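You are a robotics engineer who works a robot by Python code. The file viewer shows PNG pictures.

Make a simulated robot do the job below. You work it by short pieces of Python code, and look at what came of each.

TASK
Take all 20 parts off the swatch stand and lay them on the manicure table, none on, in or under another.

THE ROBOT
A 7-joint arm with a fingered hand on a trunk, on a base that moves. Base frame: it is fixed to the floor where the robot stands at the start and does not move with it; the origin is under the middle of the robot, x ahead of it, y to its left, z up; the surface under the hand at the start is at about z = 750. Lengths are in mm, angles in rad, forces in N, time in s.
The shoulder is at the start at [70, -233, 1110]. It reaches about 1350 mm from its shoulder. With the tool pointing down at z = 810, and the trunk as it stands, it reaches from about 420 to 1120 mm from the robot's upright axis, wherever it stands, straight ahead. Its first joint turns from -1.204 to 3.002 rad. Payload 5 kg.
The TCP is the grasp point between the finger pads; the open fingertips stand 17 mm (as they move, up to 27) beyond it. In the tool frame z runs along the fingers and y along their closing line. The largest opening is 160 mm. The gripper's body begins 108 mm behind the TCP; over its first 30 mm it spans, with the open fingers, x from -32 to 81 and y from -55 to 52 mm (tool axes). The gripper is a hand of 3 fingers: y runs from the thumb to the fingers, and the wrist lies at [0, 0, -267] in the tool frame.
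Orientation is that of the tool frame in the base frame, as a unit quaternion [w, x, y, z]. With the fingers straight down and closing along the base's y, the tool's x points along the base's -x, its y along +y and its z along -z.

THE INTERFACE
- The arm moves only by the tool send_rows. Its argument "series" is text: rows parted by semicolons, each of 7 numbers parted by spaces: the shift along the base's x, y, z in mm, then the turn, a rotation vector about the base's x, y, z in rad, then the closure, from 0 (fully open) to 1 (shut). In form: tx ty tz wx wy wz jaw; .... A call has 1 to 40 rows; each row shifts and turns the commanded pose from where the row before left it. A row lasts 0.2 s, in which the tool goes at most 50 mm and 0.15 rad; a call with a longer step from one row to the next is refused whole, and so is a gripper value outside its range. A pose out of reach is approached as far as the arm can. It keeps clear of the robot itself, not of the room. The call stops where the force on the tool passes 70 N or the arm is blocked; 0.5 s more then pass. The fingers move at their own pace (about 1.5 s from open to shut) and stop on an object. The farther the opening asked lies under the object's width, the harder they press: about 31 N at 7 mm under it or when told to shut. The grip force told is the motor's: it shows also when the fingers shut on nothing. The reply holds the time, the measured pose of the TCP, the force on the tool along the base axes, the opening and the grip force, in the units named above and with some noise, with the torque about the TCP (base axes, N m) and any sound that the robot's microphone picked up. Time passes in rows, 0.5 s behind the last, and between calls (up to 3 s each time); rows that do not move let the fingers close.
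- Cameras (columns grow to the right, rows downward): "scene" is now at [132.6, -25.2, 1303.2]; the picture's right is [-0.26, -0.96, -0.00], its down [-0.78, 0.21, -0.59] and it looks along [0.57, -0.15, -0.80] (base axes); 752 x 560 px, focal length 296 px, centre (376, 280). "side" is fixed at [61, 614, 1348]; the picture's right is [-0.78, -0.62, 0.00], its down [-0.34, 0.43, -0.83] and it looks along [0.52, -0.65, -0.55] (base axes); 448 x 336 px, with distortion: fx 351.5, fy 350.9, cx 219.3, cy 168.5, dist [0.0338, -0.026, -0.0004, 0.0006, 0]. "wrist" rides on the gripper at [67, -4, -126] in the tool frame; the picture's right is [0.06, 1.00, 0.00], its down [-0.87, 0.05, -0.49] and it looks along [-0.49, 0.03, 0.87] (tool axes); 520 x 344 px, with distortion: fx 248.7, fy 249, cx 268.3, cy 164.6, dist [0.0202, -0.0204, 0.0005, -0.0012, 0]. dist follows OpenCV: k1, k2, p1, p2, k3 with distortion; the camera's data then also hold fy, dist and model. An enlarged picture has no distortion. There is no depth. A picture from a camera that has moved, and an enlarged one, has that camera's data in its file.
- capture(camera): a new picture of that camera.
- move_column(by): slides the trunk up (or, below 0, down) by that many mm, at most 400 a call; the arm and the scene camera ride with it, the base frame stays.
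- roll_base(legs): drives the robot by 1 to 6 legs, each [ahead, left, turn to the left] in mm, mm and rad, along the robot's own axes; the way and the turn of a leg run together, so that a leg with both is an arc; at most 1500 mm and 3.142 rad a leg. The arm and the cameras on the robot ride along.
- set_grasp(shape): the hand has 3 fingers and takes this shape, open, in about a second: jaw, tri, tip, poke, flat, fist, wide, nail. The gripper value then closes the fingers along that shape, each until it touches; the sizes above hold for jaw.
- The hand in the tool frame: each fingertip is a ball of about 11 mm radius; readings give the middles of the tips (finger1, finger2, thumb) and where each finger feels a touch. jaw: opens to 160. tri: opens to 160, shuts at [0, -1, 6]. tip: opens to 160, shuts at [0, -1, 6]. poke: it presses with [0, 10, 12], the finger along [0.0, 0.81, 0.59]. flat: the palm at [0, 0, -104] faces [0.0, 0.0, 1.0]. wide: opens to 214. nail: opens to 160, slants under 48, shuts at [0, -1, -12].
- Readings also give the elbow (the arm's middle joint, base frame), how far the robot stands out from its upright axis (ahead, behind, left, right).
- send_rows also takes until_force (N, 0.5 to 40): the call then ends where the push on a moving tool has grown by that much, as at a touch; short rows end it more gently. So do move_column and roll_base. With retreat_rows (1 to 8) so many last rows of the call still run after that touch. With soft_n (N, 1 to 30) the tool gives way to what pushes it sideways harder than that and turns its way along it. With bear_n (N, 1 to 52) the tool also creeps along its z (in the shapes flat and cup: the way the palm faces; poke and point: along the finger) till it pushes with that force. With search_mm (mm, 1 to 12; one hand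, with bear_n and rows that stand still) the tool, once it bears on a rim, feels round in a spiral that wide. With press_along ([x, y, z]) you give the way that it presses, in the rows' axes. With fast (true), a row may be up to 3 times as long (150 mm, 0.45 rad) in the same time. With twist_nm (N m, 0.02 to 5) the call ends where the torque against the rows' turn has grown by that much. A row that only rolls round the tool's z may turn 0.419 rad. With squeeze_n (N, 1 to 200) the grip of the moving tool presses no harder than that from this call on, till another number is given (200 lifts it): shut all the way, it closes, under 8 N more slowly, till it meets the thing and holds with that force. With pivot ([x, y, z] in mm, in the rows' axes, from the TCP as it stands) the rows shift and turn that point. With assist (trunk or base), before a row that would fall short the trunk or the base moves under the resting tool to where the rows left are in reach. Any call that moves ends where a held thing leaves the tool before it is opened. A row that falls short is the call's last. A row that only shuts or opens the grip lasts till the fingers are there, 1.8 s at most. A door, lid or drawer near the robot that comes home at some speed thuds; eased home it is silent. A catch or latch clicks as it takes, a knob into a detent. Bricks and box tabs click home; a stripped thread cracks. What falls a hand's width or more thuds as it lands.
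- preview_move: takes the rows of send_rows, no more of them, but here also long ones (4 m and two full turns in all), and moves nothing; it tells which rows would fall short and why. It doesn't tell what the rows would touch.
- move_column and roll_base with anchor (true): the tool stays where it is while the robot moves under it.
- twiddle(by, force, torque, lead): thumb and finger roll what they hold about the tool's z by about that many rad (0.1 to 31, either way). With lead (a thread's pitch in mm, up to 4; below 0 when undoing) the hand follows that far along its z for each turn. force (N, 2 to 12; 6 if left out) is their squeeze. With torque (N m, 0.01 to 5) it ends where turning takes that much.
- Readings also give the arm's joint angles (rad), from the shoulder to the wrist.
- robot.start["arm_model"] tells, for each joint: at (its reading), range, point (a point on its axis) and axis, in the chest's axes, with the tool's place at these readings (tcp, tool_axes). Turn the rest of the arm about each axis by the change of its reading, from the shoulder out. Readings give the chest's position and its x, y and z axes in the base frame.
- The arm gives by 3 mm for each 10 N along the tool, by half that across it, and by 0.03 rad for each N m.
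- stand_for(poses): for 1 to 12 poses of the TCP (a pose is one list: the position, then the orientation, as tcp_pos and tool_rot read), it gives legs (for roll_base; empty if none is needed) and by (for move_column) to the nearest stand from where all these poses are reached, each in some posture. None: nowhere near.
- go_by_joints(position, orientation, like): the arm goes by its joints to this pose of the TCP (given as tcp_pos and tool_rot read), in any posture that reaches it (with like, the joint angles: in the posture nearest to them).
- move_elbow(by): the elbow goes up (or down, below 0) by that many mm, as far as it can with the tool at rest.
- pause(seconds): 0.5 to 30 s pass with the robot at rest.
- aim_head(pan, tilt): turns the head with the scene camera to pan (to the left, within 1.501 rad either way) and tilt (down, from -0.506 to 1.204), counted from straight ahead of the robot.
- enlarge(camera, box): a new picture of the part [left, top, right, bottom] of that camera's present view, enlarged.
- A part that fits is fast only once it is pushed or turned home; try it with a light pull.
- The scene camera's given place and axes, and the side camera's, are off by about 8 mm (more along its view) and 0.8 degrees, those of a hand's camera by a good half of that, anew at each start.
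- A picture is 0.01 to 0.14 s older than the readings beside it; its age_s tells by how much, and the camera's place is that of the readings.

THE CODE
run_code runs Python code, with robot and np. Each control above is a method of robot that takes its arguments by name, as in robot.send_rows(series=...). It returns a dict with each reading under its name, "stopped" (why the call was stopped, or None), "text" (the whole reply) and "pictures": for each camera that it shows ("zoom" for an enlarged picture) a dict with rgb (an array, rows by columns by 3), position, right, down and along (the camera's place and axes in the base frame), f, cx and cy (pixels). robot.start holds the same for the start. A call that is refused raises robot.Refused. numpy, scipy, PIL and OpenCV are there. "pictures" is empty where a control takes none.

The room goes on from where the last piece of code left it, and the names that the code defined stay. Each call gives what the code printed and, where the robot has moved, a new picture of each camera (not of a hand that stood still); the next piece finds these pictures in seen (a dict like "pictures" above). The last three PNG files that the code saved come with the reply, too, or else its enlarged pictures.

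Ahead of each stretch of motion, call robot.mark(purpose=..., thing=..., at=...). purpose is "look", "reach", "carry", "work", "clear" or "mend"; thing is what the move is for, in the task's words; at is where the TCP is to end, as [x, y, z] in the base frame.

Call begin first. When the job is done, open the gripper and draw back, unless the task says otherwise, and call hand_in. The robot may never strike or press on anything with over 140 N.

Request:
begin()

```text
The code runs in /workdir/runs/start0.
time: 0.0
tcp_pos: [683.6, -116.9, 1112.8]
tool_rot: [0.0, 0.0, 1.0, 0.001]
contact_force: [-0.1, 0.1, 0.1]
ft_torque: [0.0, -0.03, 0.03]
gripper_width: 160.2
grasp_force: 0.0
shape: jaw
fingertips: [[15.1, 90.3, 6.7], [-14.1, 89.9, 6.2], [0.2, -91.2, 4.8]]
joint angles: [2.382, 0.506, -1.932, 1.838, -1.461, 0.682, 1.241]
elbow: [429.7, -474.0, 1468.0]
trunk travel left (down, up): [-500.0, 440.0]
robot x, y, heading: [-0.4, -0.2, 0.001]
stands out: [747.0, 280.0, 280.0, 568.0]
chest position: [4.4, -4.6, 1109.3]
chest axes: [[1.0, 0.0, -0.0041], [0.0, 1.0, 0.0032], [0.0041, -0.0032, 1.0]]
head pan, tilt: [-0.265, 0.93]
at 0 s; pictures: scene, wrist, side
```

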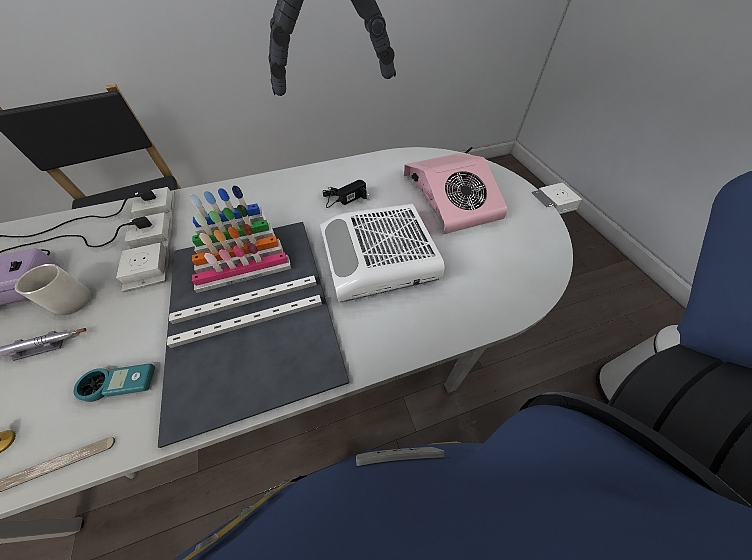

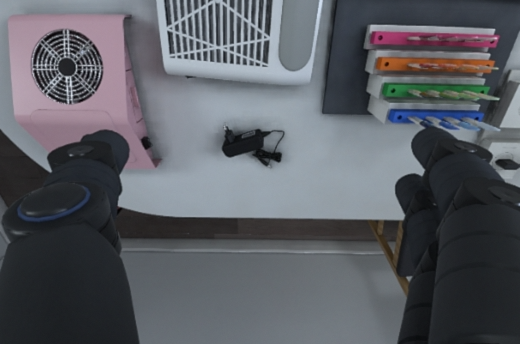

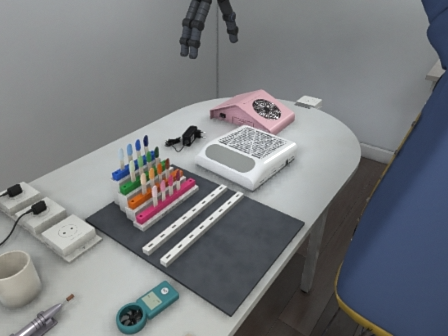

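```python
import numpy as np, cv2
from PIL import Image
print(robot.start.keys())
print(robot.start['text'])
for k,v in robot.start['pictures'].items():
    print(k,{a:b for a,b in v.items() if a!='rgb'})
print(robot.start['arm_model'])
a=robot.enlarge(camera='scene',box=[170,170,310,300])
b=robot.enlarge(camera='side',box=[95,125,215,235])
c=robot.enlarge(camera='wrist',box=[355,10,515,140])
for r in (a,b,c):
    print({a:(b if a!='rgb' else b.shape) for a,b in r['pictures']['zoom'].items()})
```

```text
dict_keys(['stopped', 'text', 'time', 'tcp_pos', 'tool_rot', 'contact_force', 'ft_torque', 'gripper_width', 'grasp_force', 'shape', 'fingertips', 'joint angles', 'elbow', 'trunk travel left (down, up)', 'robot x, y, heading', 'stands out', 'chest position', 'chest axes', 'head pan, tilt', 'pictures', 'arm_model'])
time: 0.0
tcp_pos: [683.6, -116.9, 1112.8]
tool_rot: [0.0, 0.0, 1.0, 0.001]
contact_force: [-0.1, 0.1, 0.1]
ft_torque: [0.0, -0.03, 0.03]
gripper_width: 160.2
grasp_force: 0.0
shape: jaw
fingertips: [[15.1, 90.3, 6.7], [-14.1, 89.9, 6.2], [0.2, -91.2, 4.8]]
joint angles: [2.382, 0.506, -1.932, 1.838, -1.461, 0.682, 1.241]
elbow: [429.7, -474.0, 1468.0]
trunk travel left (down, up): [-500.0, 440.0]
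robot x, y, heading: [-0.4, -0.2, 0.001]
stands out: [747.0, 280.0, 280.0, 568.0]
chest position: [4.4, -4.6, 1109.3]
chest axes: [[1.0, 0.0, -0.0041], [0.0, 1.0, 0.0032], [0.0041, -0.0032, 1.0]]
head pan, tilt: [-0.265, 0.93]
scene {'position': array([ 132.6,  -25.2, 1303.2]), 'right': array([-0.2627, -0.9649, -0.002 ]), 'down': array([-0.7763,  0.2126, -0.5934]), 'along': array([ 0.573 , -0.1543, -0.8049]), 'f': 295.8, 'cx': 376.0, 'cy': 280.0, 'age_s': 0.025}
wrist {'position': array([ 617.5, -121.7, 1240.4]), 'right': array([-6.33e-02,  9.98e-01,  9.00e-04]), 'down': array([0.8689, 0.0546, 0.492 ]), 'along': array([ 0.4909,  0.0319, -0.8705]), 'f': 248.7, 'cx': 268.3, 'cy': 164.6, 'fy': 249.0, 'dist': array([ 0.0202, -0.0204,  0.0005, -0.0012,  0.    ]), 'model': 'radial', 'age_s': 0.04}
side {'position': array([  61.,  614., 1348.]), 'right': array([-0.7811, -0.6244,  0.    ]), 'down': array([-0.3446,  0.431 , -0.834 ]), 'along': array([ 0.5207, -0.6514, -0.5518]), 'f': 351.5, 'cx': 219.3, 'cy': 168.5, 'fy': 350.9, 'dist': array([ 0.0338, -0.026 , -0.0004,  0.0006,  0.    ]), 'model': 'radial', 'age_s': 0.027}
{'at': [2.3815, 0.50527, -1.93173, 1.83853, -1.46102, 0.68295, 1.24058], 'range': [[-1.15192, 2.96706], [-0.40143, 2.56563], [-2.56563, 2.56563], [0.03491, 2.51327], [-1.46608, 1.46608], [-2.00713, 2.00713], [-3.00197, 3.00197]], 'point': [[65.5, -141.7, 1.3], [65.5, -229.6, 1.5], [166.6, -310.9, 109.1], [424.0, -469.5, 363.2], [616.3, -89.8, 350.2], [673.1, -109.5, 277.7], [673.5, -109.8, 222.7]], 'axis': [[0.0, -1.0, 0.0032], [0.7276, -0.0022, -0.686], [0.6002, -0.4821, 0.6382], [-0.5634, 0.3115, 0.7652], [0.729, -0.2483, 0.6379], [0.3246, 0.9458, -0.0027], [0.0074, -0.0054, -1.0]], 'slides': [False, False, False, False, False, False, False], 'tcp': [675.1,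 -111.0, 11.0], 'tool_axes': [[-1.0, 0.0003, -0.0074], [0.0004, 1.0, -0.0054], [0.0074, -0.0054, -1.0]]}
{'position': array([ 132.6,  -25.2, 1303.2]), 'right': array([-0.2627, -0.9649, -0.002 ]), 'down': array([-0.7763,  0.2126, -0.5934]), 'along': array([ 0.573 , -0.1543, -0.8049]), 'f': 1274.0, 'cx': 961.8, 'cy': 473.8, 'age_s': 0.025, 'rgb': (560, 752, 3)}
{'position': array([  61.,  614., 1348.]), 'right': array([-0.7811, -0.6244,  0.    ]), 'down': array([-0.3446,  0.431 , -0.834 ]), 'along': array([ 0.5207, -0.6514, -0.5518]), 'f': 1062.5, 'cx': 417.7, 'cy': 131.6, 'age_s': 0.027, 'rgb': (333, 448, 3)}
{'position': array([ 617.5, -121.7, 1240.4]), 'right': array([-6.33e-02,  9.98e-01,  9.00e-04]), 'down': array([0.8689, 0.0546, 0.492 ]), 'along': array([ 0.4909,  0.0319, -0.8705]), 'f': 651.2, 'cx': -181.9, 'cy': 410.9, 'age_s': 0.04, 'rgb': (347, 520, 3)}
at 0 s; pictures: 002_zoom.png, 003_zoom.png, 004_zoom.png
```

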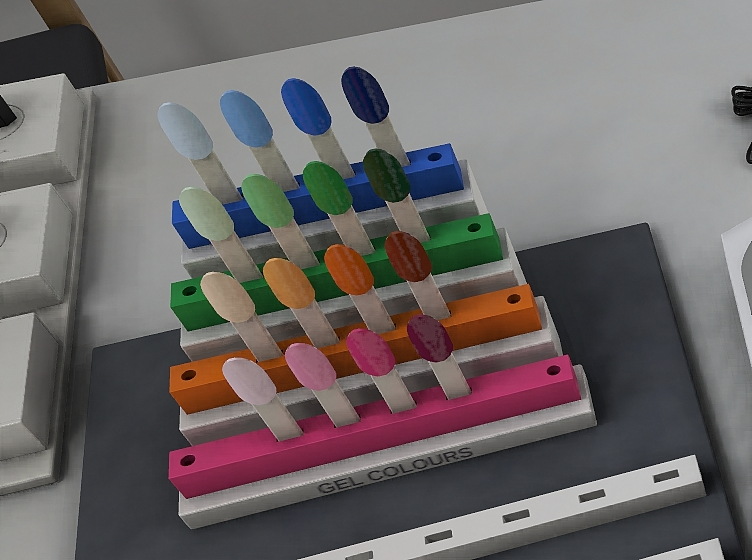

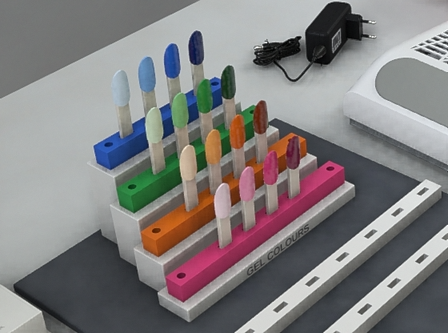

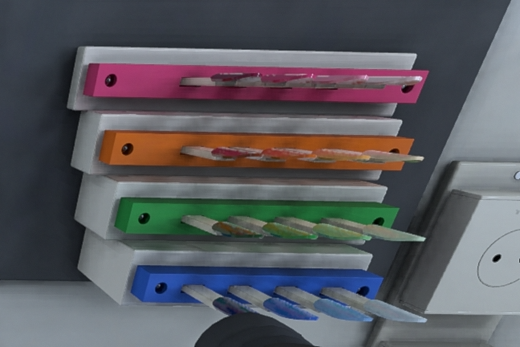

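```python
def ray(c,u,v):
    x=(u-c['cx'])/c['f']; y=(v-c['cy'])/c.get('fy',c['f'])
    if 'dist' in c:
        K=np.array([[c['f'],0,c['cx']],[0,c.get('fy',c['f']),c['cy']],[0,0,1]])
        x,y=cv2.undistortPoints(np.array([[[u,v]]],float),K,np.array(c['dist']))[0,0]
    d=np.array(c['right'])*x+np.array(c['down'])*y+np.array(c['along'])
    return np.array(c['position'],float),d/np.linalg.norm(d)
def proj(c,P):
    P=np.asarray(P,float); d=P-np.array(c['position'])
    z=d@np.array(c['along']); x=d@np.array(c['right'])/z; y=d@np.array(c['down'])/z
    if 'dist' in c:
        k1,k2,p1,p2,k3=c['dist']; r2=x*x+y*y; s=1+k1*r2+k2*r2*r2+k3*r2**3
        x,y=x*s+2*p1*x*y+p2*(r2+2*x*x), y*s+p1*(r2+2*y*y)+2*p2*x*y
    return np.stack([c['cx']+c['f']*x,c['cy']+c.get('fy',c['f'])*y],-1)
def onz(c,u,v,z):
    o,d=ray(c,u,v); return o+d*(z-o[2])/d[2]
def tri(obs):
    A=np.zeros((3,3));b=np.zeros(3);R=[]
    for c,u,v in obs:
        o,d=ray(c,u,v);M=np.eye(3)-np.outer(d,d);A+=M;b+=M@o;R.append((o,M))
    p=np.linalg.solve(A,b)
    return p,[round(float(np.linalg.norm(M@(p-o))),1) for o,M in R]
def ortho(c,z,x0,x1,y0,y1,s=1.0,grid=50):
    X,Y=np.meshgrid(np.arange(x1,x0,-1/s),np.arange(y1,y0,-1/s),indexing='ij')
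    uv=proj(c,np.stack([X,Y,np.full_like(X,z)],-1)).astype(np.float32)
    im=cv2.remap(np.ascontiguousarray(c['rgb']),uv[...,0],uv[...,1],cv2.INTER_CUBIC)
    if grid:
        ov=im.copy()
        for x in range(int(np.ceil(x0/grid))*grid,int(x1),grid):
            r=int((x1-x)*s);cv2.line(ov,(0,r),(im.shape[1],r),(255,255,0),1);cv2.putText(im,str(x),(2,r-2),0,0.4,(255,0,0),1)
        for y in range(int(np.ceil(y0/grid))*grid,int(y1),grid):
            r=int((y1-y)*s);cv2.line(ov,(r,0),(r,im.shape[0]),(255,255,0),1);cv2.putText(im,str(y),(r+2,12),0,0.4,(255,0,0),1)
        im=cv2.addWeighted(im,0.75,ov,0.25,0)
    return im
def save(n,im): Image.fromarray(im).save(n)
S0=robot.start['pictures']
Z0=[a['pictures']['zoom'],b['pictures']['zoom'],c['pictures']['zoom']]
save('o1.png',ortho(S0['scene'],750,200,950,-600,600,1.0))
save('o2.png',ortho(S0['side'],750,200,950,-600,600,1.0))
pts={'pinkR':[(553,370),(333,168),(111,80)],'pinkL':[(187,460),(181,279),(408,88)],'orR':[(513,299),None,(127,149)],'orL':[(189,375),(155,233),None],
'grR':[(474,228),None,(145,218)],'grL':[(189,291),(131,187),(378,222)],'blR':[(433,157),(216,83),(161,287)],'blL':[None,(108,145),(363,290)]}
for k,v in pts.items():
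    obs=[(Z0[i],*p) for i,p in enumerate(v) if p]
    p,e=tri(obs);print(k,p.round(1),e)
```

```text
pinkR [616.8  59.6 793.8] [8.1, 11.7, 9.0]
pinkL [609.  243.2 792. ] [7.3, 10.5, 9.7]
orR [664.   79.6 803.6] [3.4, 3.4]
orL [628.7 235.2 825.2] [2.7, 2.7]
grR [700.9  92.6 825.3] [2.9, 2.9]
grL [681.  225.5 838. ] [8.8, 10.0, 9.7]
blR [722.3  94.8 860.9] [10.1, 11.7, 10.2]
blL [720.  210.3 859.2] [8.4, 8.4]
at 0 s; pictures: o1.png, o2.png
```

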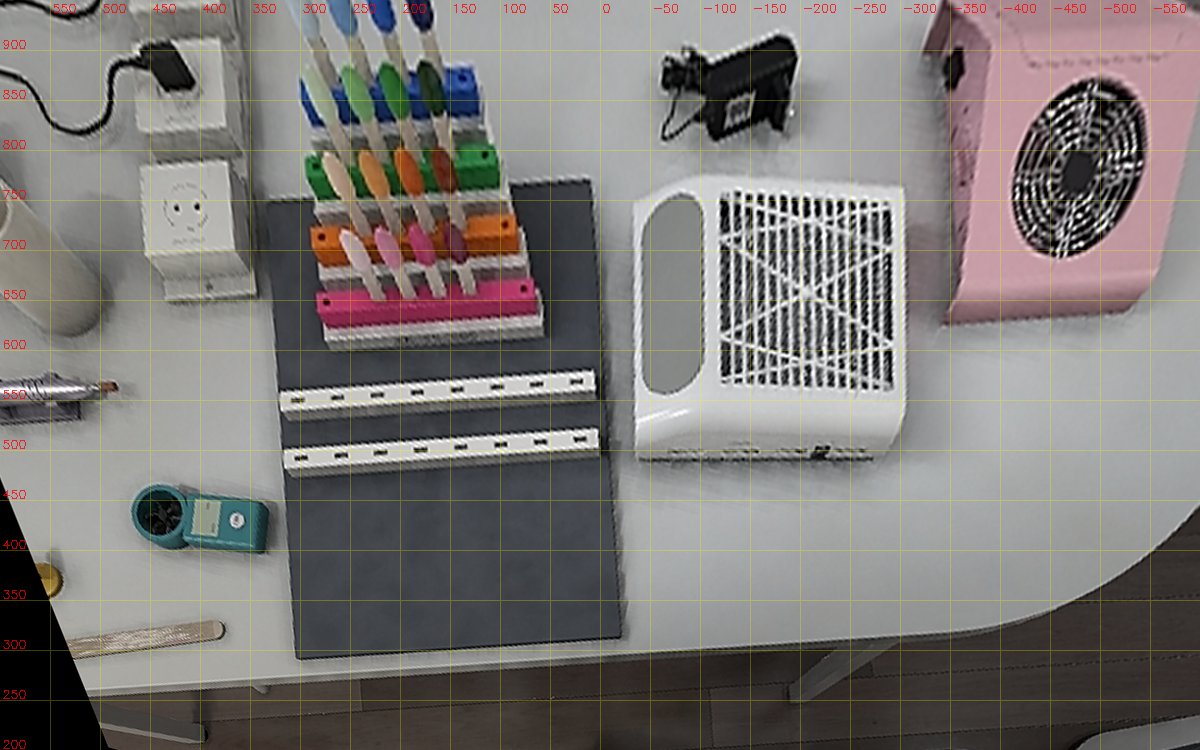

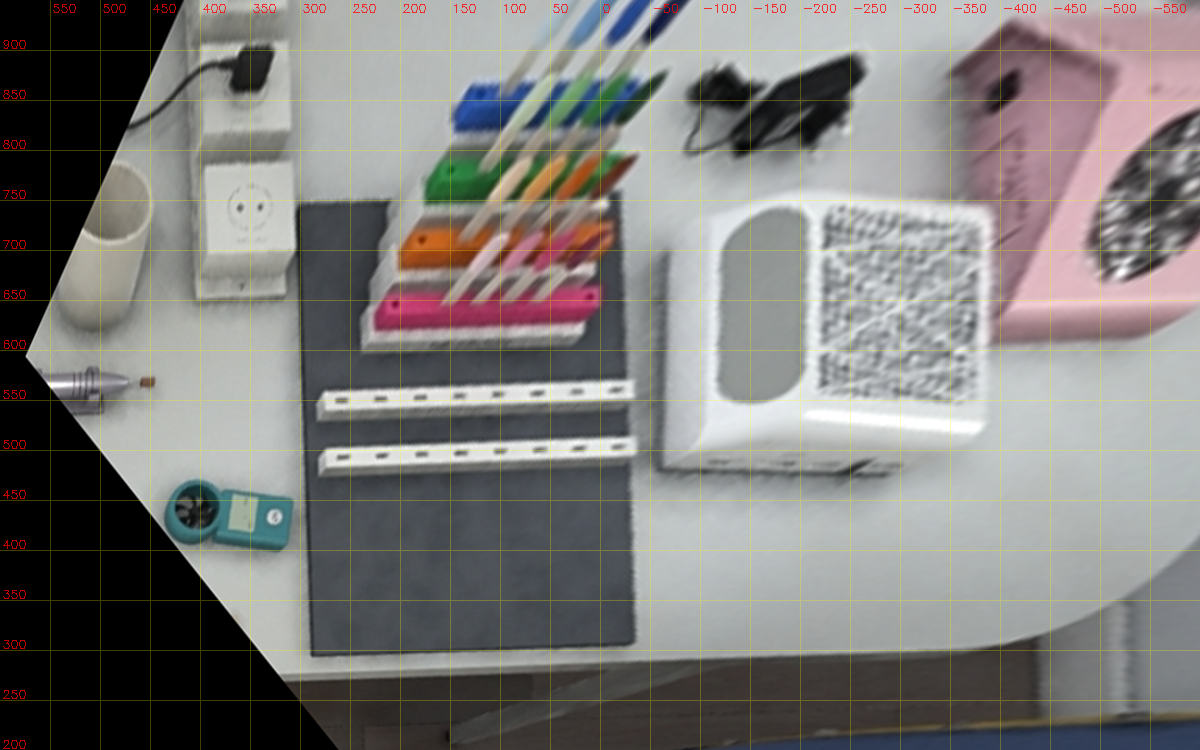

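```python
def zoom(cam,box):
    return robot.enlarge(camera=cam,box=list(box))['pictures']['zoom']
def mosaic(cam,box,scale=6):
    # undistorted hi-res picture of a box, put together from 6x enlargements
    base=robot.capture(camera=cam)['pictures'][cam]
    H,W=base['rgb'].shape[:2]; tw,th=W/6,H/6
    l,t,r,b=box
    out=dict(position=base['position'],right=base['right'],down=base['down'],along=base['along'],f=base['f']*scale,cx=(base['cx']-l)*scale,cy=(base['cy']-t)*scale)
    im=np.zeros((int((b-t)*scale),int((r-l)*scale),3),np.float32);w=np.zeros(im.shape[:2],np.float32)
    U,V=np.meshgrid(np.arange(im.shape[1]),np.arange(im.shape[0]))
    nx=max(1,int(np.ceil((r-l-tw)/(tw*0.85)))+1);ny=max(1,int(np.ceil((b-t-th)/(th*0.85)))+1)
    for x in np.linspace(l,max(l,r-tw),nx):
        for y in np.linspace(t,max(t,b-th),ny):
            x=min(x,W-tw);y=min(y,H-th)
            z=zoom(cam,[int(x),int(y),int(x+tw),int(y+th)])
            mu=((U-out['cx'])/out['f']*z['f']+z['cx']).astype(np.float32);mv=((V-out['cy'])/out['f']*z['f']+z['cy']).astype(np.float32)
            h_,w_=z['rgb'].shape[:2]
            m=np.clip(np.minimum(np.minimum(mu,w_-1-mu),np.minimum(mv,h_-1-mv)),0,30)
            im+=cv2.remap(z['rgb'],mu,mv,cv2.INTER_CUBIC).astype(np.float32)*m[...,None];w+=m
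    out['rgb']=np.clip(im/np.maximum(w,1e-6)[...,None],0,255).astype(np.uint8)
    return out
Ms=mosaic('scene',[155,175,335,360]);Md=mosaic('side',[80,125,255,275]);Mw=mosaic('wrist',[315,5,515,140])
save('ms.png',Ms['rgb']);save('md.png',Md['rgb']);save('mw.png',Mw['rgb'])
```

```text
at 0 s; pictures: ms.png, md.png, mw.png
```

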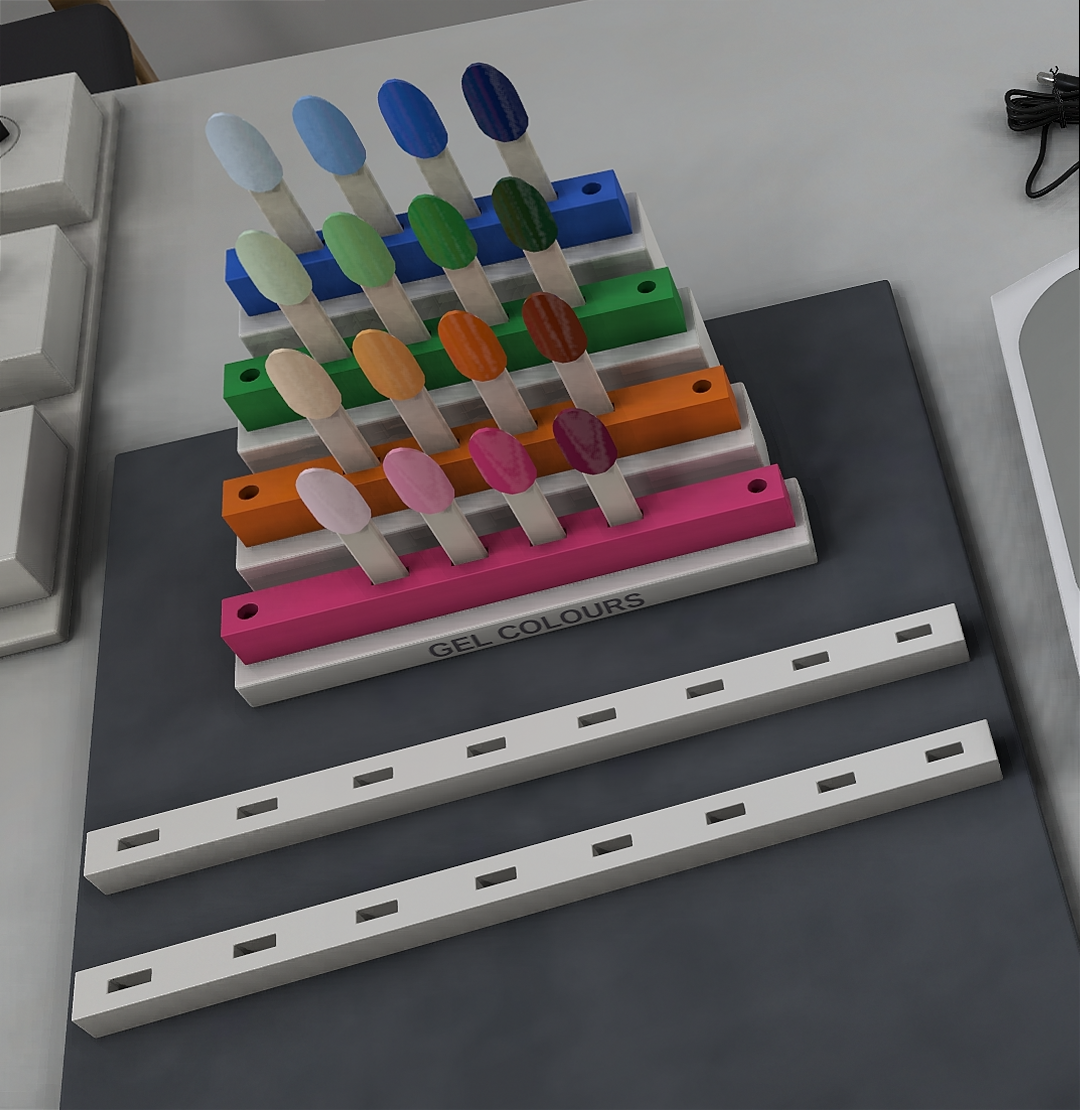

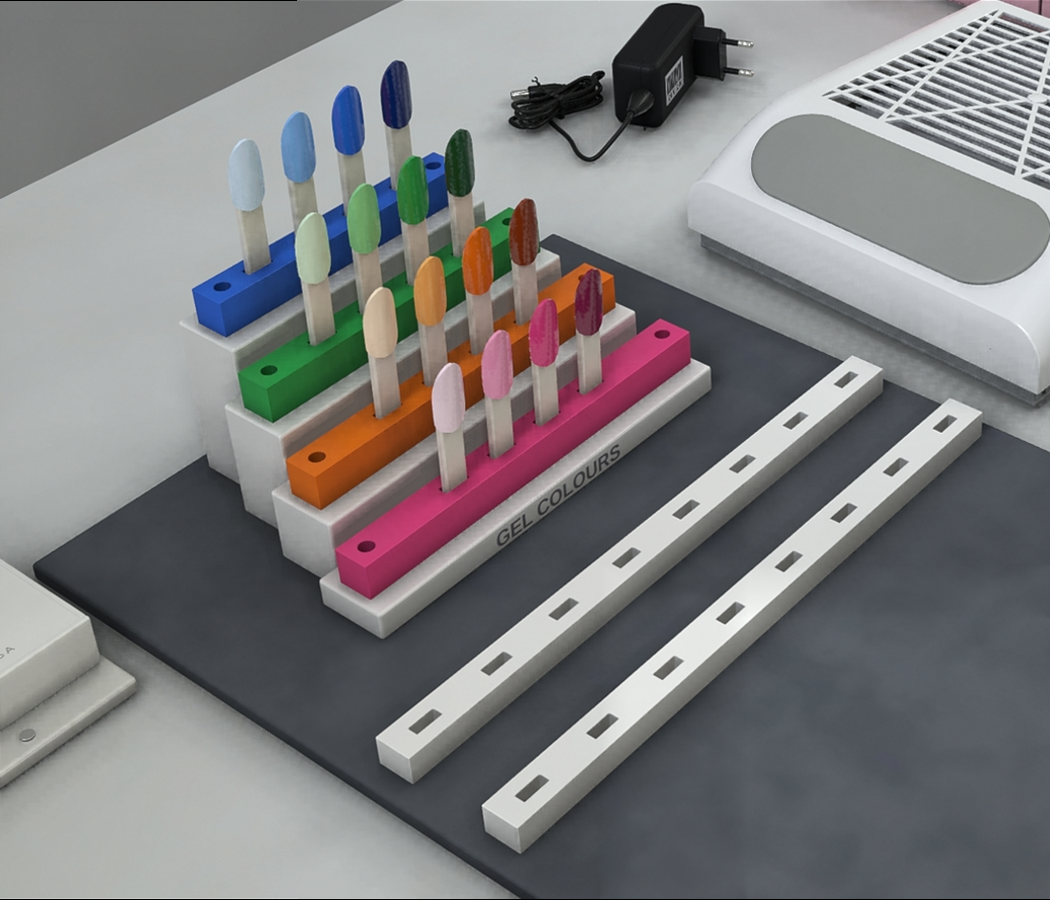

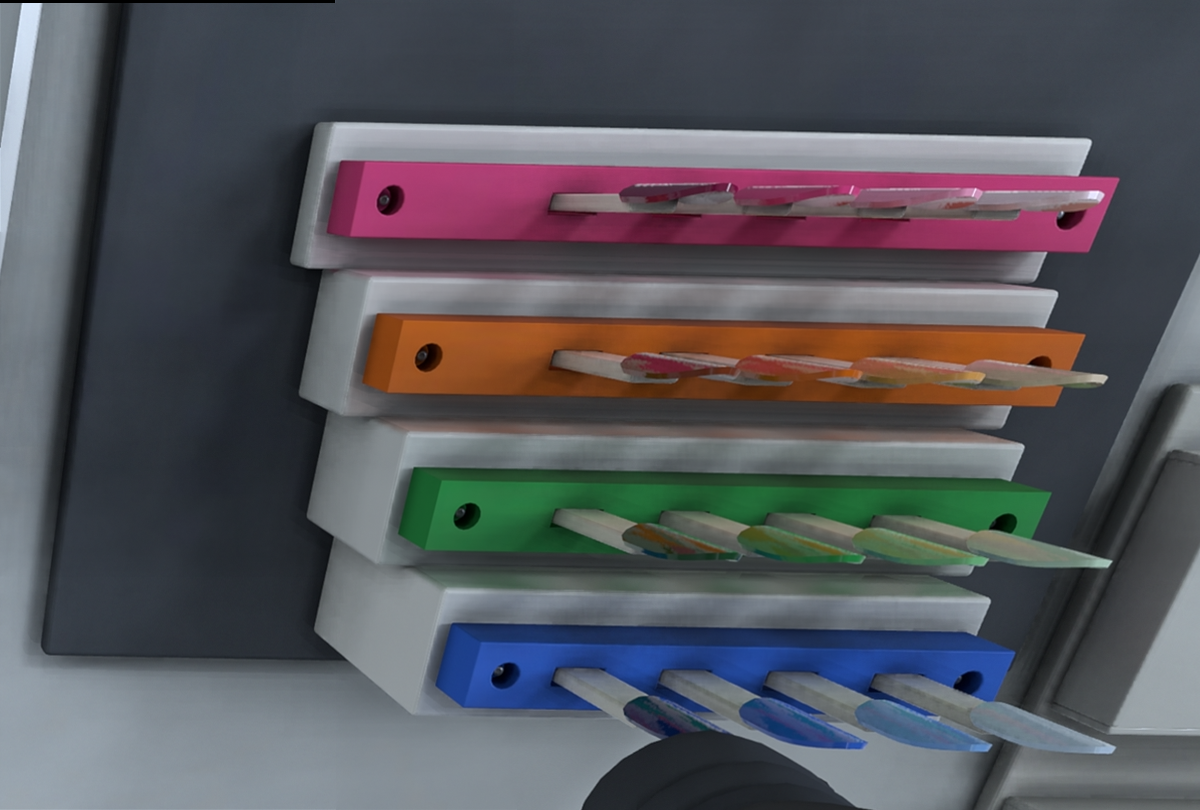

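```python
from scipy.spatial.transform import Rotation as Rot
def Rq(q): return Rot.from_quat([q[1],q[2],q[3],q[0]])
def qR(R):
    q=R.as_quat(); return [float(q[3]),float(q[0]),float(q[1]),float(q[2])]
st=robot.start
tips0=np.array(st['tcp_pos'])+Rq(st['tool_rot']).apply(np.array(st['fingertips']))
print(tips0)
Fs=mosaic('scene',[255,20,415,115]);Fd=mosaic('side',[170,0,250,65]);Fw=mosaic('wrist',[30,100,500,230],scale=3)
for n,F in (('fs',Fs),('fd',Fd),('fw',Fw)):
    im=F['rgb'].copy()
    im=(255*(im/255.)**0.6).astype(np.uint8)
    for t in tips0:
        u=proj(F,t); r=11*F['f']/np.linalg.norm(t-F['position'])
        cv2.circle(im,(int(u[0]),int(u[1])),int(r),(255,0,0),1); print(n,u.round(1),round(r,1))
    save(n+'.png',im)
```

```text
[[ 668.5         -26.58678061 1106.28061322]
 [ 697.7         -26.98777981 1106.77981222]
 [ 683.4        -208.09021761 1107.81760978]]
fs [196.2 418.9] 34.2
fs [187.4 372.9] 32.6
fs [839.9 318.5] 31.9
fd [114.5 320.5] 25.3
fd [ 63.7 307. ] 24.8
fd [353.5 227.7] 21.9
fw [1186.7  108.9] 47.7
fw [1134.8  236.7] 45.0
fw [249.2 128.5] 47.9
at 0 s; pictures: fs.png, fd.png, fw.png
```

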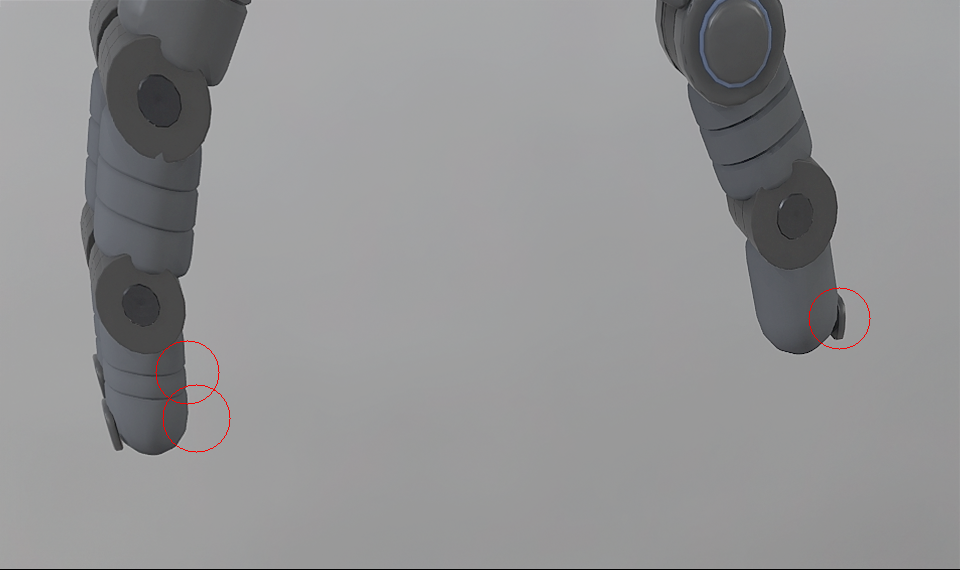

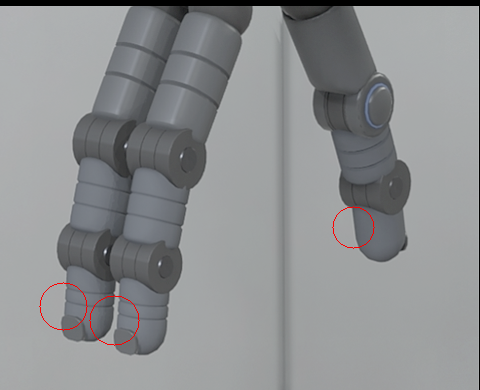

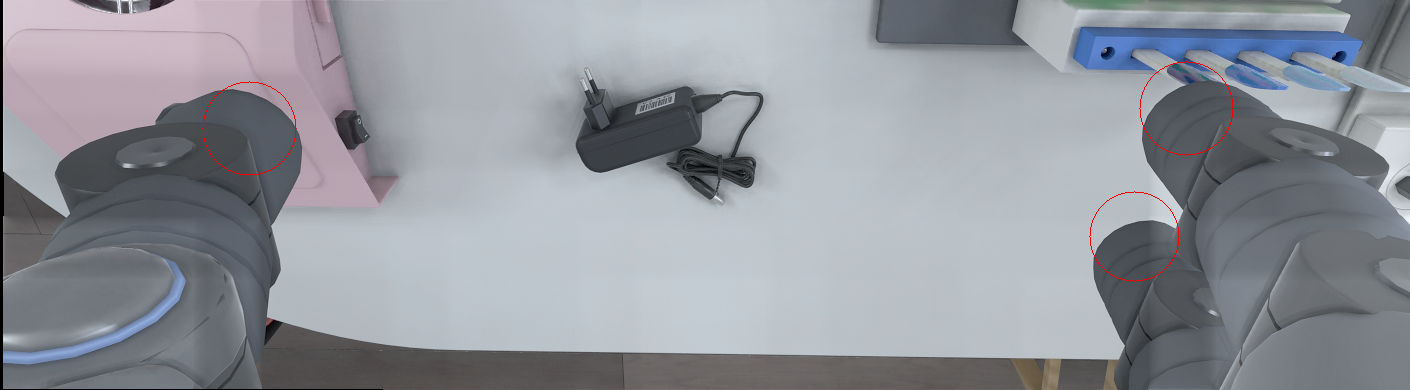

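```python
from scipy.optimize import least_squares
def corr(c,p):
    # p: shift (camera axes, mm), turn (camera axes, rad)
    A=np.stack([c['right'],c['down'],c['along']],1)
    u,_,vt=np.linalg.svd(A);A=u@vt
    B=A@Rot.from_rotvec(p[3:6]).as_matrix()
    d=dict(c);d['position']=np.array(c['position'])+A@p[:3];d['right'],d['down'],d['along']=B[:,0],B[:,1],B[:,2]
    return d
P={'pinkR':[(757,486),(661,334),(390,199)],'pinkL':[(247,611),(366,546),None],
'orR':[(702,386),None,(428,357)],'orL':[(248,492),(317,457),None],
'grR':[(646,287),None,(466,516)],'grL':[(249,375),(268,370),(1002,526)],
'blR':[(591,188),(433,165),(506,675)],'blL':[None,(222,286),(968,682)],
'pinkFL':[(221,633),(366,568),(1119,178)],'pinkBL':[(222,600),(335,549),(1089,251)],'pinkFR':[(785,497),(689,331),(365,161)],'pinkBR':[(778,464),(661,318),(351,236)],
'orFL':[(223,514),(317,477),(1085,334)],'orBL':[(224,482),(286,458),(1056,406)],
'grFL':[(224,397),(268,390),(1051,491)],'grBL':[(224,365),(239,372),None],
'blFL':[(226,283),(221,305),(1015,650)],'blBL':[(227,251),(192,289),None],
'matBR':[(888,281),(553,235),(48,653)],'matBL':[(116,455),(35,568),None]}
ra=list(zip([(139,840),(257,808),(373,777),(487,747),(597,717),(705,688),(811,660),(913,633)],[(425,721),(496,663),(563,608),(626,557),(686,509),(742,464),(795,420),(846,379)]))
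rb=list(zip([(130,980),(255,945),(377,911),(496,878),(612,845),(726,814),(837,782),(944,752)],[(532,788),(602,726),(668,667),(730,612),(789,561),(844,513),(896,467),(945,424)]))
for i,(p,q) in enumerate(ra):P['ra%d'%i]=[p,q,None]
for i,(p,q) in enumerate(rb):P['rb%d'%i]=[p,q,None]
names=list(P);M3=[Ms,Md,Mw]
X0=np.array([tri([(M3[i],*p) for i,p in enumerate(P[k]) if p])[0] for k in names])
tipobs=[(0,Fs,0,(153,421)),(0,Fs,2,(799,321)),(1,Fd,0,(141,329)),(1,Fd,1,(88,316)),(1,Fd,2,(380,238))]
sil=[(2,[(232,90),(260,94),(285,112),(299,135)]),(0,[(1205,81),(1180,86),(1158,103),(1145,125)]),(1,[(1150,221),(1125,225),(1103,243),(1094,265)])]
groups=[[k for k in names if k.startswith(g)] for g in ('pink','or','gr','bl','mat','r')]
def res(x,verbose=False):
    cp=x[:18].reshape(3,6);X=x[18:].reshape(-1,3);r=[]
    C=[corr(M3[i],cp[i]) for i in range(3)]
    for k,Xk in zip(names,X):
        for i,p in enumerate(P[k]):
            if p: r+=list((proj(C[i],Xk)-p)/1.2)
    n1=len(r)
    for i,F,t,p in tipobs: r+=list((proj(corr(F,cp[i]),tips0[t])-p)/2.5)
    Fc=corr(Fw,cp[2])
    for t,ps in sil:
        for p in ps:
            o,d=ray(Fc,*p);r.append((np.linalg.norm(np.cross(tips0[t]-o,d))-11)/1.0)
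    n2=len(r)
    for g in groups:
        z=np.array([X[names.index(k),2] for k in g]);r+=list((z-z.mean())/0.4)
    for i,(s,a) in enumerate([(7,0.011),(7,0.011),(4,0.007)]):
        r+=list(cp[i,:3]/s)+list(cp[i,3:]/a)
    r=np.array(r)
    if verbose: print(np.abs(r[:n1]).max(),r[:n1].std(),r[n1:n2].round(1),r[n2:].round(1))
    return r
sol=least_squares(res,np.r_[np.zeros(18),X0.ravel()],x_scale='jac')
res(sol.x,True);CP=sol.x[:18].reshape(3,6);print(CP.round(4))
XP=dict(zip(names,sol.x[18:].reshape(-1,3)))
for k in names:print(k,XP[k].round(1))
```

```text
1.9535545000557402 0.501592556786639 [-0.6 -0.2  0.3 -0.8 -0.4  0.6  0.7  0.3 -0.1 -0.2  0.7  0.7 -0.1 -0.6
 -0.1  0.3 -0.  -0.1 -1.3 -0.9 -0.7 -0.2] [-0.1  0.  -0.  -0.2  0.1  0.3  0.1 -0.  -0.1  0.1 -0.  -0.2 -0.2  0.5
  0.6  0.2 -0.7 -0.2  0.3 -0.3 -0.   0.1  0.2 -0.1  0.  -0.2 -0.1  0.2
  0.  -0.1  0.1  0.2  0.1 -0.2 -0.2 -0.2  0.2 -0.3  0.2 -0.1  1.3  0.9
  0.5 -0.5 -0.4  0.  -1.2 -0.7 -0.5 -1.3  1.2  0.6  0.6 -0.9]
[[ 1.1892e+00 -2.2141e+00  1.7223e+00 -1.2000e-03  1.3900e-02  9.5000e-03]
 [ 3.3658e+00 -3.1641e+00 -2.8200e+00  3.0000e-04 -1.3100e-02 -7.7000e-03]
 [-2.0027e+00 -5.0108e+00  4.7129e+00  4.2000e-03  4.4000e-03 -6.2000e-03]]
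pinkR [620.8  55.4 791.3]
pinkL [611.3 237.5 791.4]
orR [656.2  67.1 813.6]
orL [647.5 229.3 813.5]
grR [691.7  79.1 835.3]
grL [684.3 221.1 835.2]
blR [726.9  91.1 857.3]
blL [720.3 212.8 857.1]
pinkFL [602.3 245.4 791.4]
pinkBL [619.5 246.5 791.3]
pinkFR [612.4  46.  791.4]
pinkBR [629.9  47.  791.5]
orFL [638.4 237.1 813.5]
orBL [656.  238.2 813.6]
grFL [674.6 229.2 835.2]
grBL [691.9 230.1 835.5]
blFL [710.8 221.1 856.8]
blBL [728.6 221.9 857. ]
matBR [759.1  -5.6 758. ]
matBL [741.7 311.8 757.7]
ra0 [535.3 275.6 773.1]
ra1 [537.4 237.9 773.1]
ra2 [539.5 199.8 773.1]
ra3 [541.6 161.7 773. ]
ra4 [543.6 123.8 773.1]
ra5 [545.7  85.9 773. ]
ra6 [547.8  47.7 773. ]
ra7 [549.5   9.9 773.1]
rb0 [480.6 273.1 773.1]
rb1 [482.7 235.2 773. ]
rb2 [484.6 197.2 773.1]
rb3 [486.6 159.2 773.1]
rb4 [488.6 121.2 773.1]
rb5 [490.4  83.1 773. ]
rb6 [492.7  44.9 773. ]
rb7 [494.6   7.1 773. ]
at 0 s; pictures: none, as the robot has not moved
```

```python
C3=[corr(M3[i],CP[i]) for i in range(3)]
cen=[(XP[a+'R']+XP[a+'L'])/2 for a in ('pink','or','gr','bl')]
dv=sum(XP[a+'L']-XP[a+'R'] for a in ('pink','or','gr','bl'));yaw=np.arctan2(-dv[0],dv[1]);print(yaw,np.round(cen,1))
eu=np.array([np.cos(yaw),np.sin(yaw),0]);ev=np.array([-np.sin(yaw),np.cos(yaw),0]);ez=np.array([0,0,1.])
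O=cen[0].copy();O[2]=0
def loc(p): d=np.array(p)-O;return np.array([d@eu,d@ev,d[2]])
def wor(u,v,z): return O+u*eu+v*ev+z*ez
def onu(c,x,y,u):
    o,d=ray(c,x,y);t=(u-(o-O)@eu)/(d@eu);return loc(o+t*d)
for nm,a_,b_ in [('b1top',(215,114),(246,139)),('b2top',(303,96),(298,111)),('b3top',(390,80),(348,85)),('b4top',(474,63),(397,60)),
 ('p1top',(309,468),(450,362)),('p4top',(568,409),(592,268)),('p1nailbot',(356,534),(450,433)),('p4nailbot',(600,474),(589,336)),
 ('p1baseL',(374,585),(446,491)),('p1baseR',(408,577),(467,479)),('p4baseL',(611,527),(583,394)),('p4baseR',(642,519),(601,384)),
 ('pinkFLbot',(244,665),(369,598)),('pinkFRbot',(795,526),(690,360)),('step1FL',(235,686),(382,615)),('step1FLbot',(253,707),(384,639)),('step1FR',(813,538),(711,370)),
 ('step2FL',(238,569),(331,522)),('step3FL',(238,452),(280,435)),('step4FL',(240,340),(235,350))]:
    p,e=tri([(C3[0],*a_),(C3[1],*b_)]);print(nm,loc(p).round(1),e)
for nm,p in [('slotP4 R front',(553,193)),('slotP4 R back',(549,212)),('slotP4 L back',(597,213))]:
    print(nm,loc(onz(C3[2],*p,791.4)).round(1))
for nm,p in [('slotB4 R front',(557,668)),('slotB4 R back',(553,685)),('slotB3',(664,670)),('slotB2',(770,672)),('slotB1',(875,674))]:
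    print(nm,loc(onz(C3[2],*p,857.1)).round(1))
Hs=mosaic('side',[135,125,190,215],scale=9);save('hs.png',Hs['rgb'])
Hw=mosaic('wrist',[400,25,505,135],scale=9);save('hw.png',Hw['rgb'])
```

```text
0.052804587709318375 [[616.  146.5 791.3]
 [651.9 148.2 813.5]
 [688.  150.1 835.3]
 [723.6 152.  857.2]]
b1top [ 99.7  42.1 922.8] [0.4, 0.4]
b2top [100.2  14.1 922.8] [0.4, 0.4]
b3top [100.7 -13.9 922.4] [0.2, 0.2]
b4top [100.4 -41.9 922.7] [0.4, 0.4]
p1top [ -6.3  41.7 856.7] [0.3, 0.3]
p4top [ -6.4 -42.2 856.5] [0.2, 0.2]
p1nailbot [ -2.3  42.6 818.9] [0.4, 0.4]
p4nailbot [ -2.5 -41.4 819.5] [0.2, 0.2]
p1baseL [ -1.6  47.9 791.3] [0.6, 0.6]
p1baseR [ -1.7  36.2 790.5] [0.1, 0.1]
p4baseL [ -1.2 -36.3 790.4] [0.3, 0.3]
p4baseR [ -1.1 -47.6 789.6] [0.3, 0.3]
pinkFLbot [ -8.6 100.1 774.3] [0.6, 0.6]
pinkFRbot [ -8.7 -99.9 774.7] [0.4, 0.4]
step1FL [-18.2 103.  773.7] [0.4, 0.4]
step1FLbot [-17.6 103.2 760.1] [0.1, 0.1]
step1FR [ -15.4 -105.2  770.4] [1.3, 1.3]
step2FL [ 17.9  92.6 795.6] [0.5, 0.5]
step3FL [ 54.5  83.2 817. ] [0.5, 0.5]
step4FL [ 88.9  73.  838.8] [0.7, 0.7]
slotP4 R front [ -2.5 -48.7 791.4]
slotP4 R back [  2.  -48.4 791.4]
slotP4 L back [  2.  -35.6 791.4]
slotB4 R front [105.6 -48.3 857.1]
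slotB4 R back [110.2 -48.  857.1]
slotB3 [105.7 -20.2 857.1]
slotB2 [105.7   7.8 857.1]
slotB1 [105.8  35.5 857.1]
at 0 s; pictures: hs.png, hw.png
```

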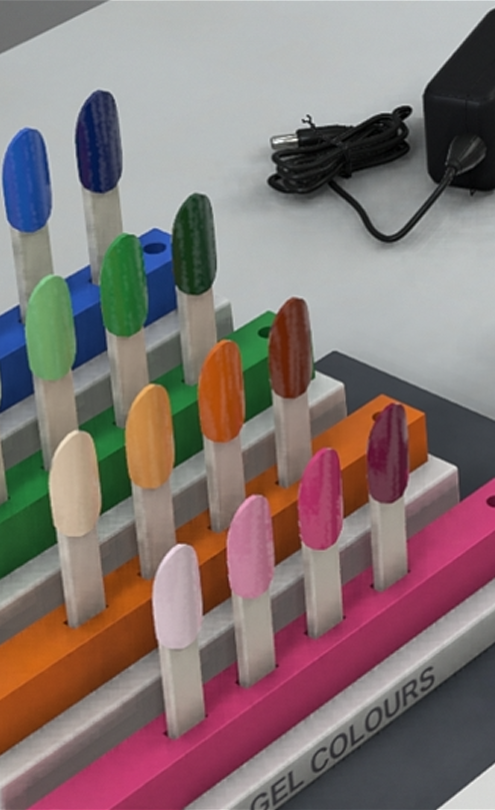

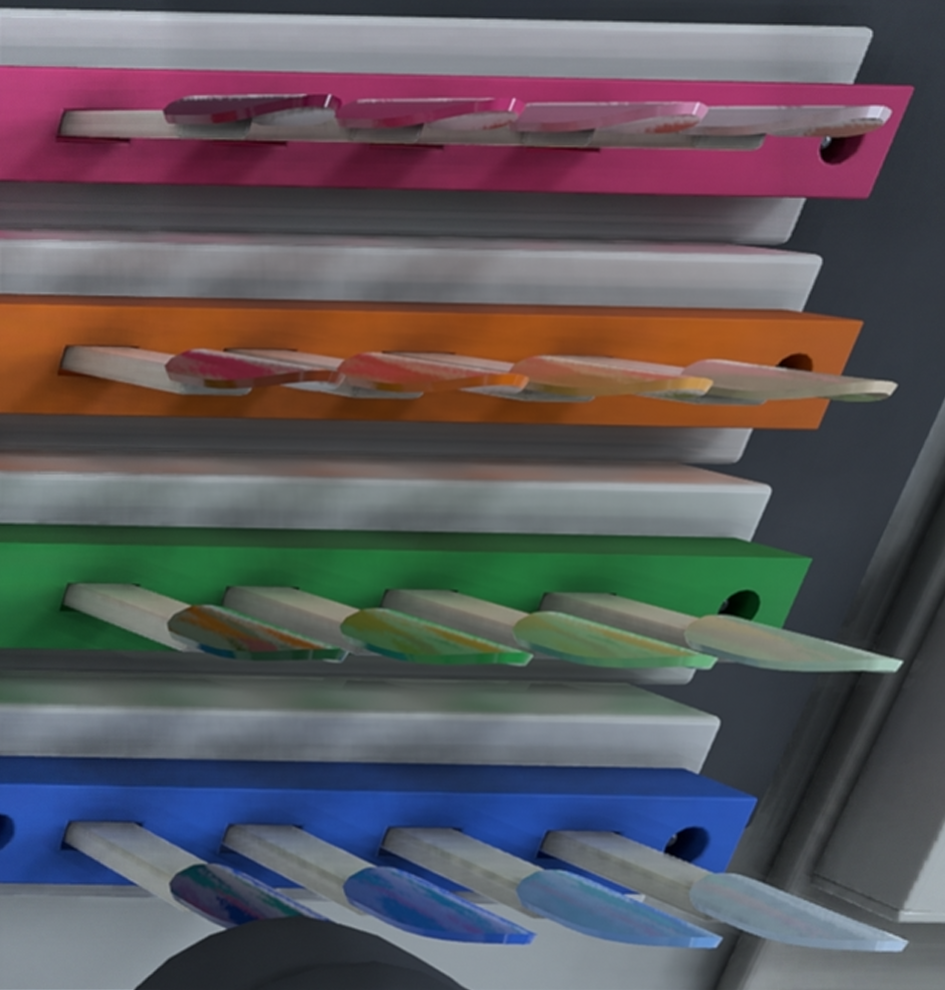

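```python
Ts=mosaic('scene',[60,130,600,480],scale=3)
Tsc=corr(Ts,CP[0])
save('o1.png',ortho(Tsc,750,250,1100,-650,550,1.1))
Td=mosaic('side',[0,80,370,336],scale=3);Tdc=corr(Td,CP[1])
save('o2.png',ortho(Tdc,750,250,1100,-650,550,1.1))
Tw=corr(S0['wrist'],CP[2])
save('o3.png',ortho(Tw,750,500,1100,-650,550,1.1))
```

```text
at 0 s; pictures: o1.png, o2.png, o3.png
```

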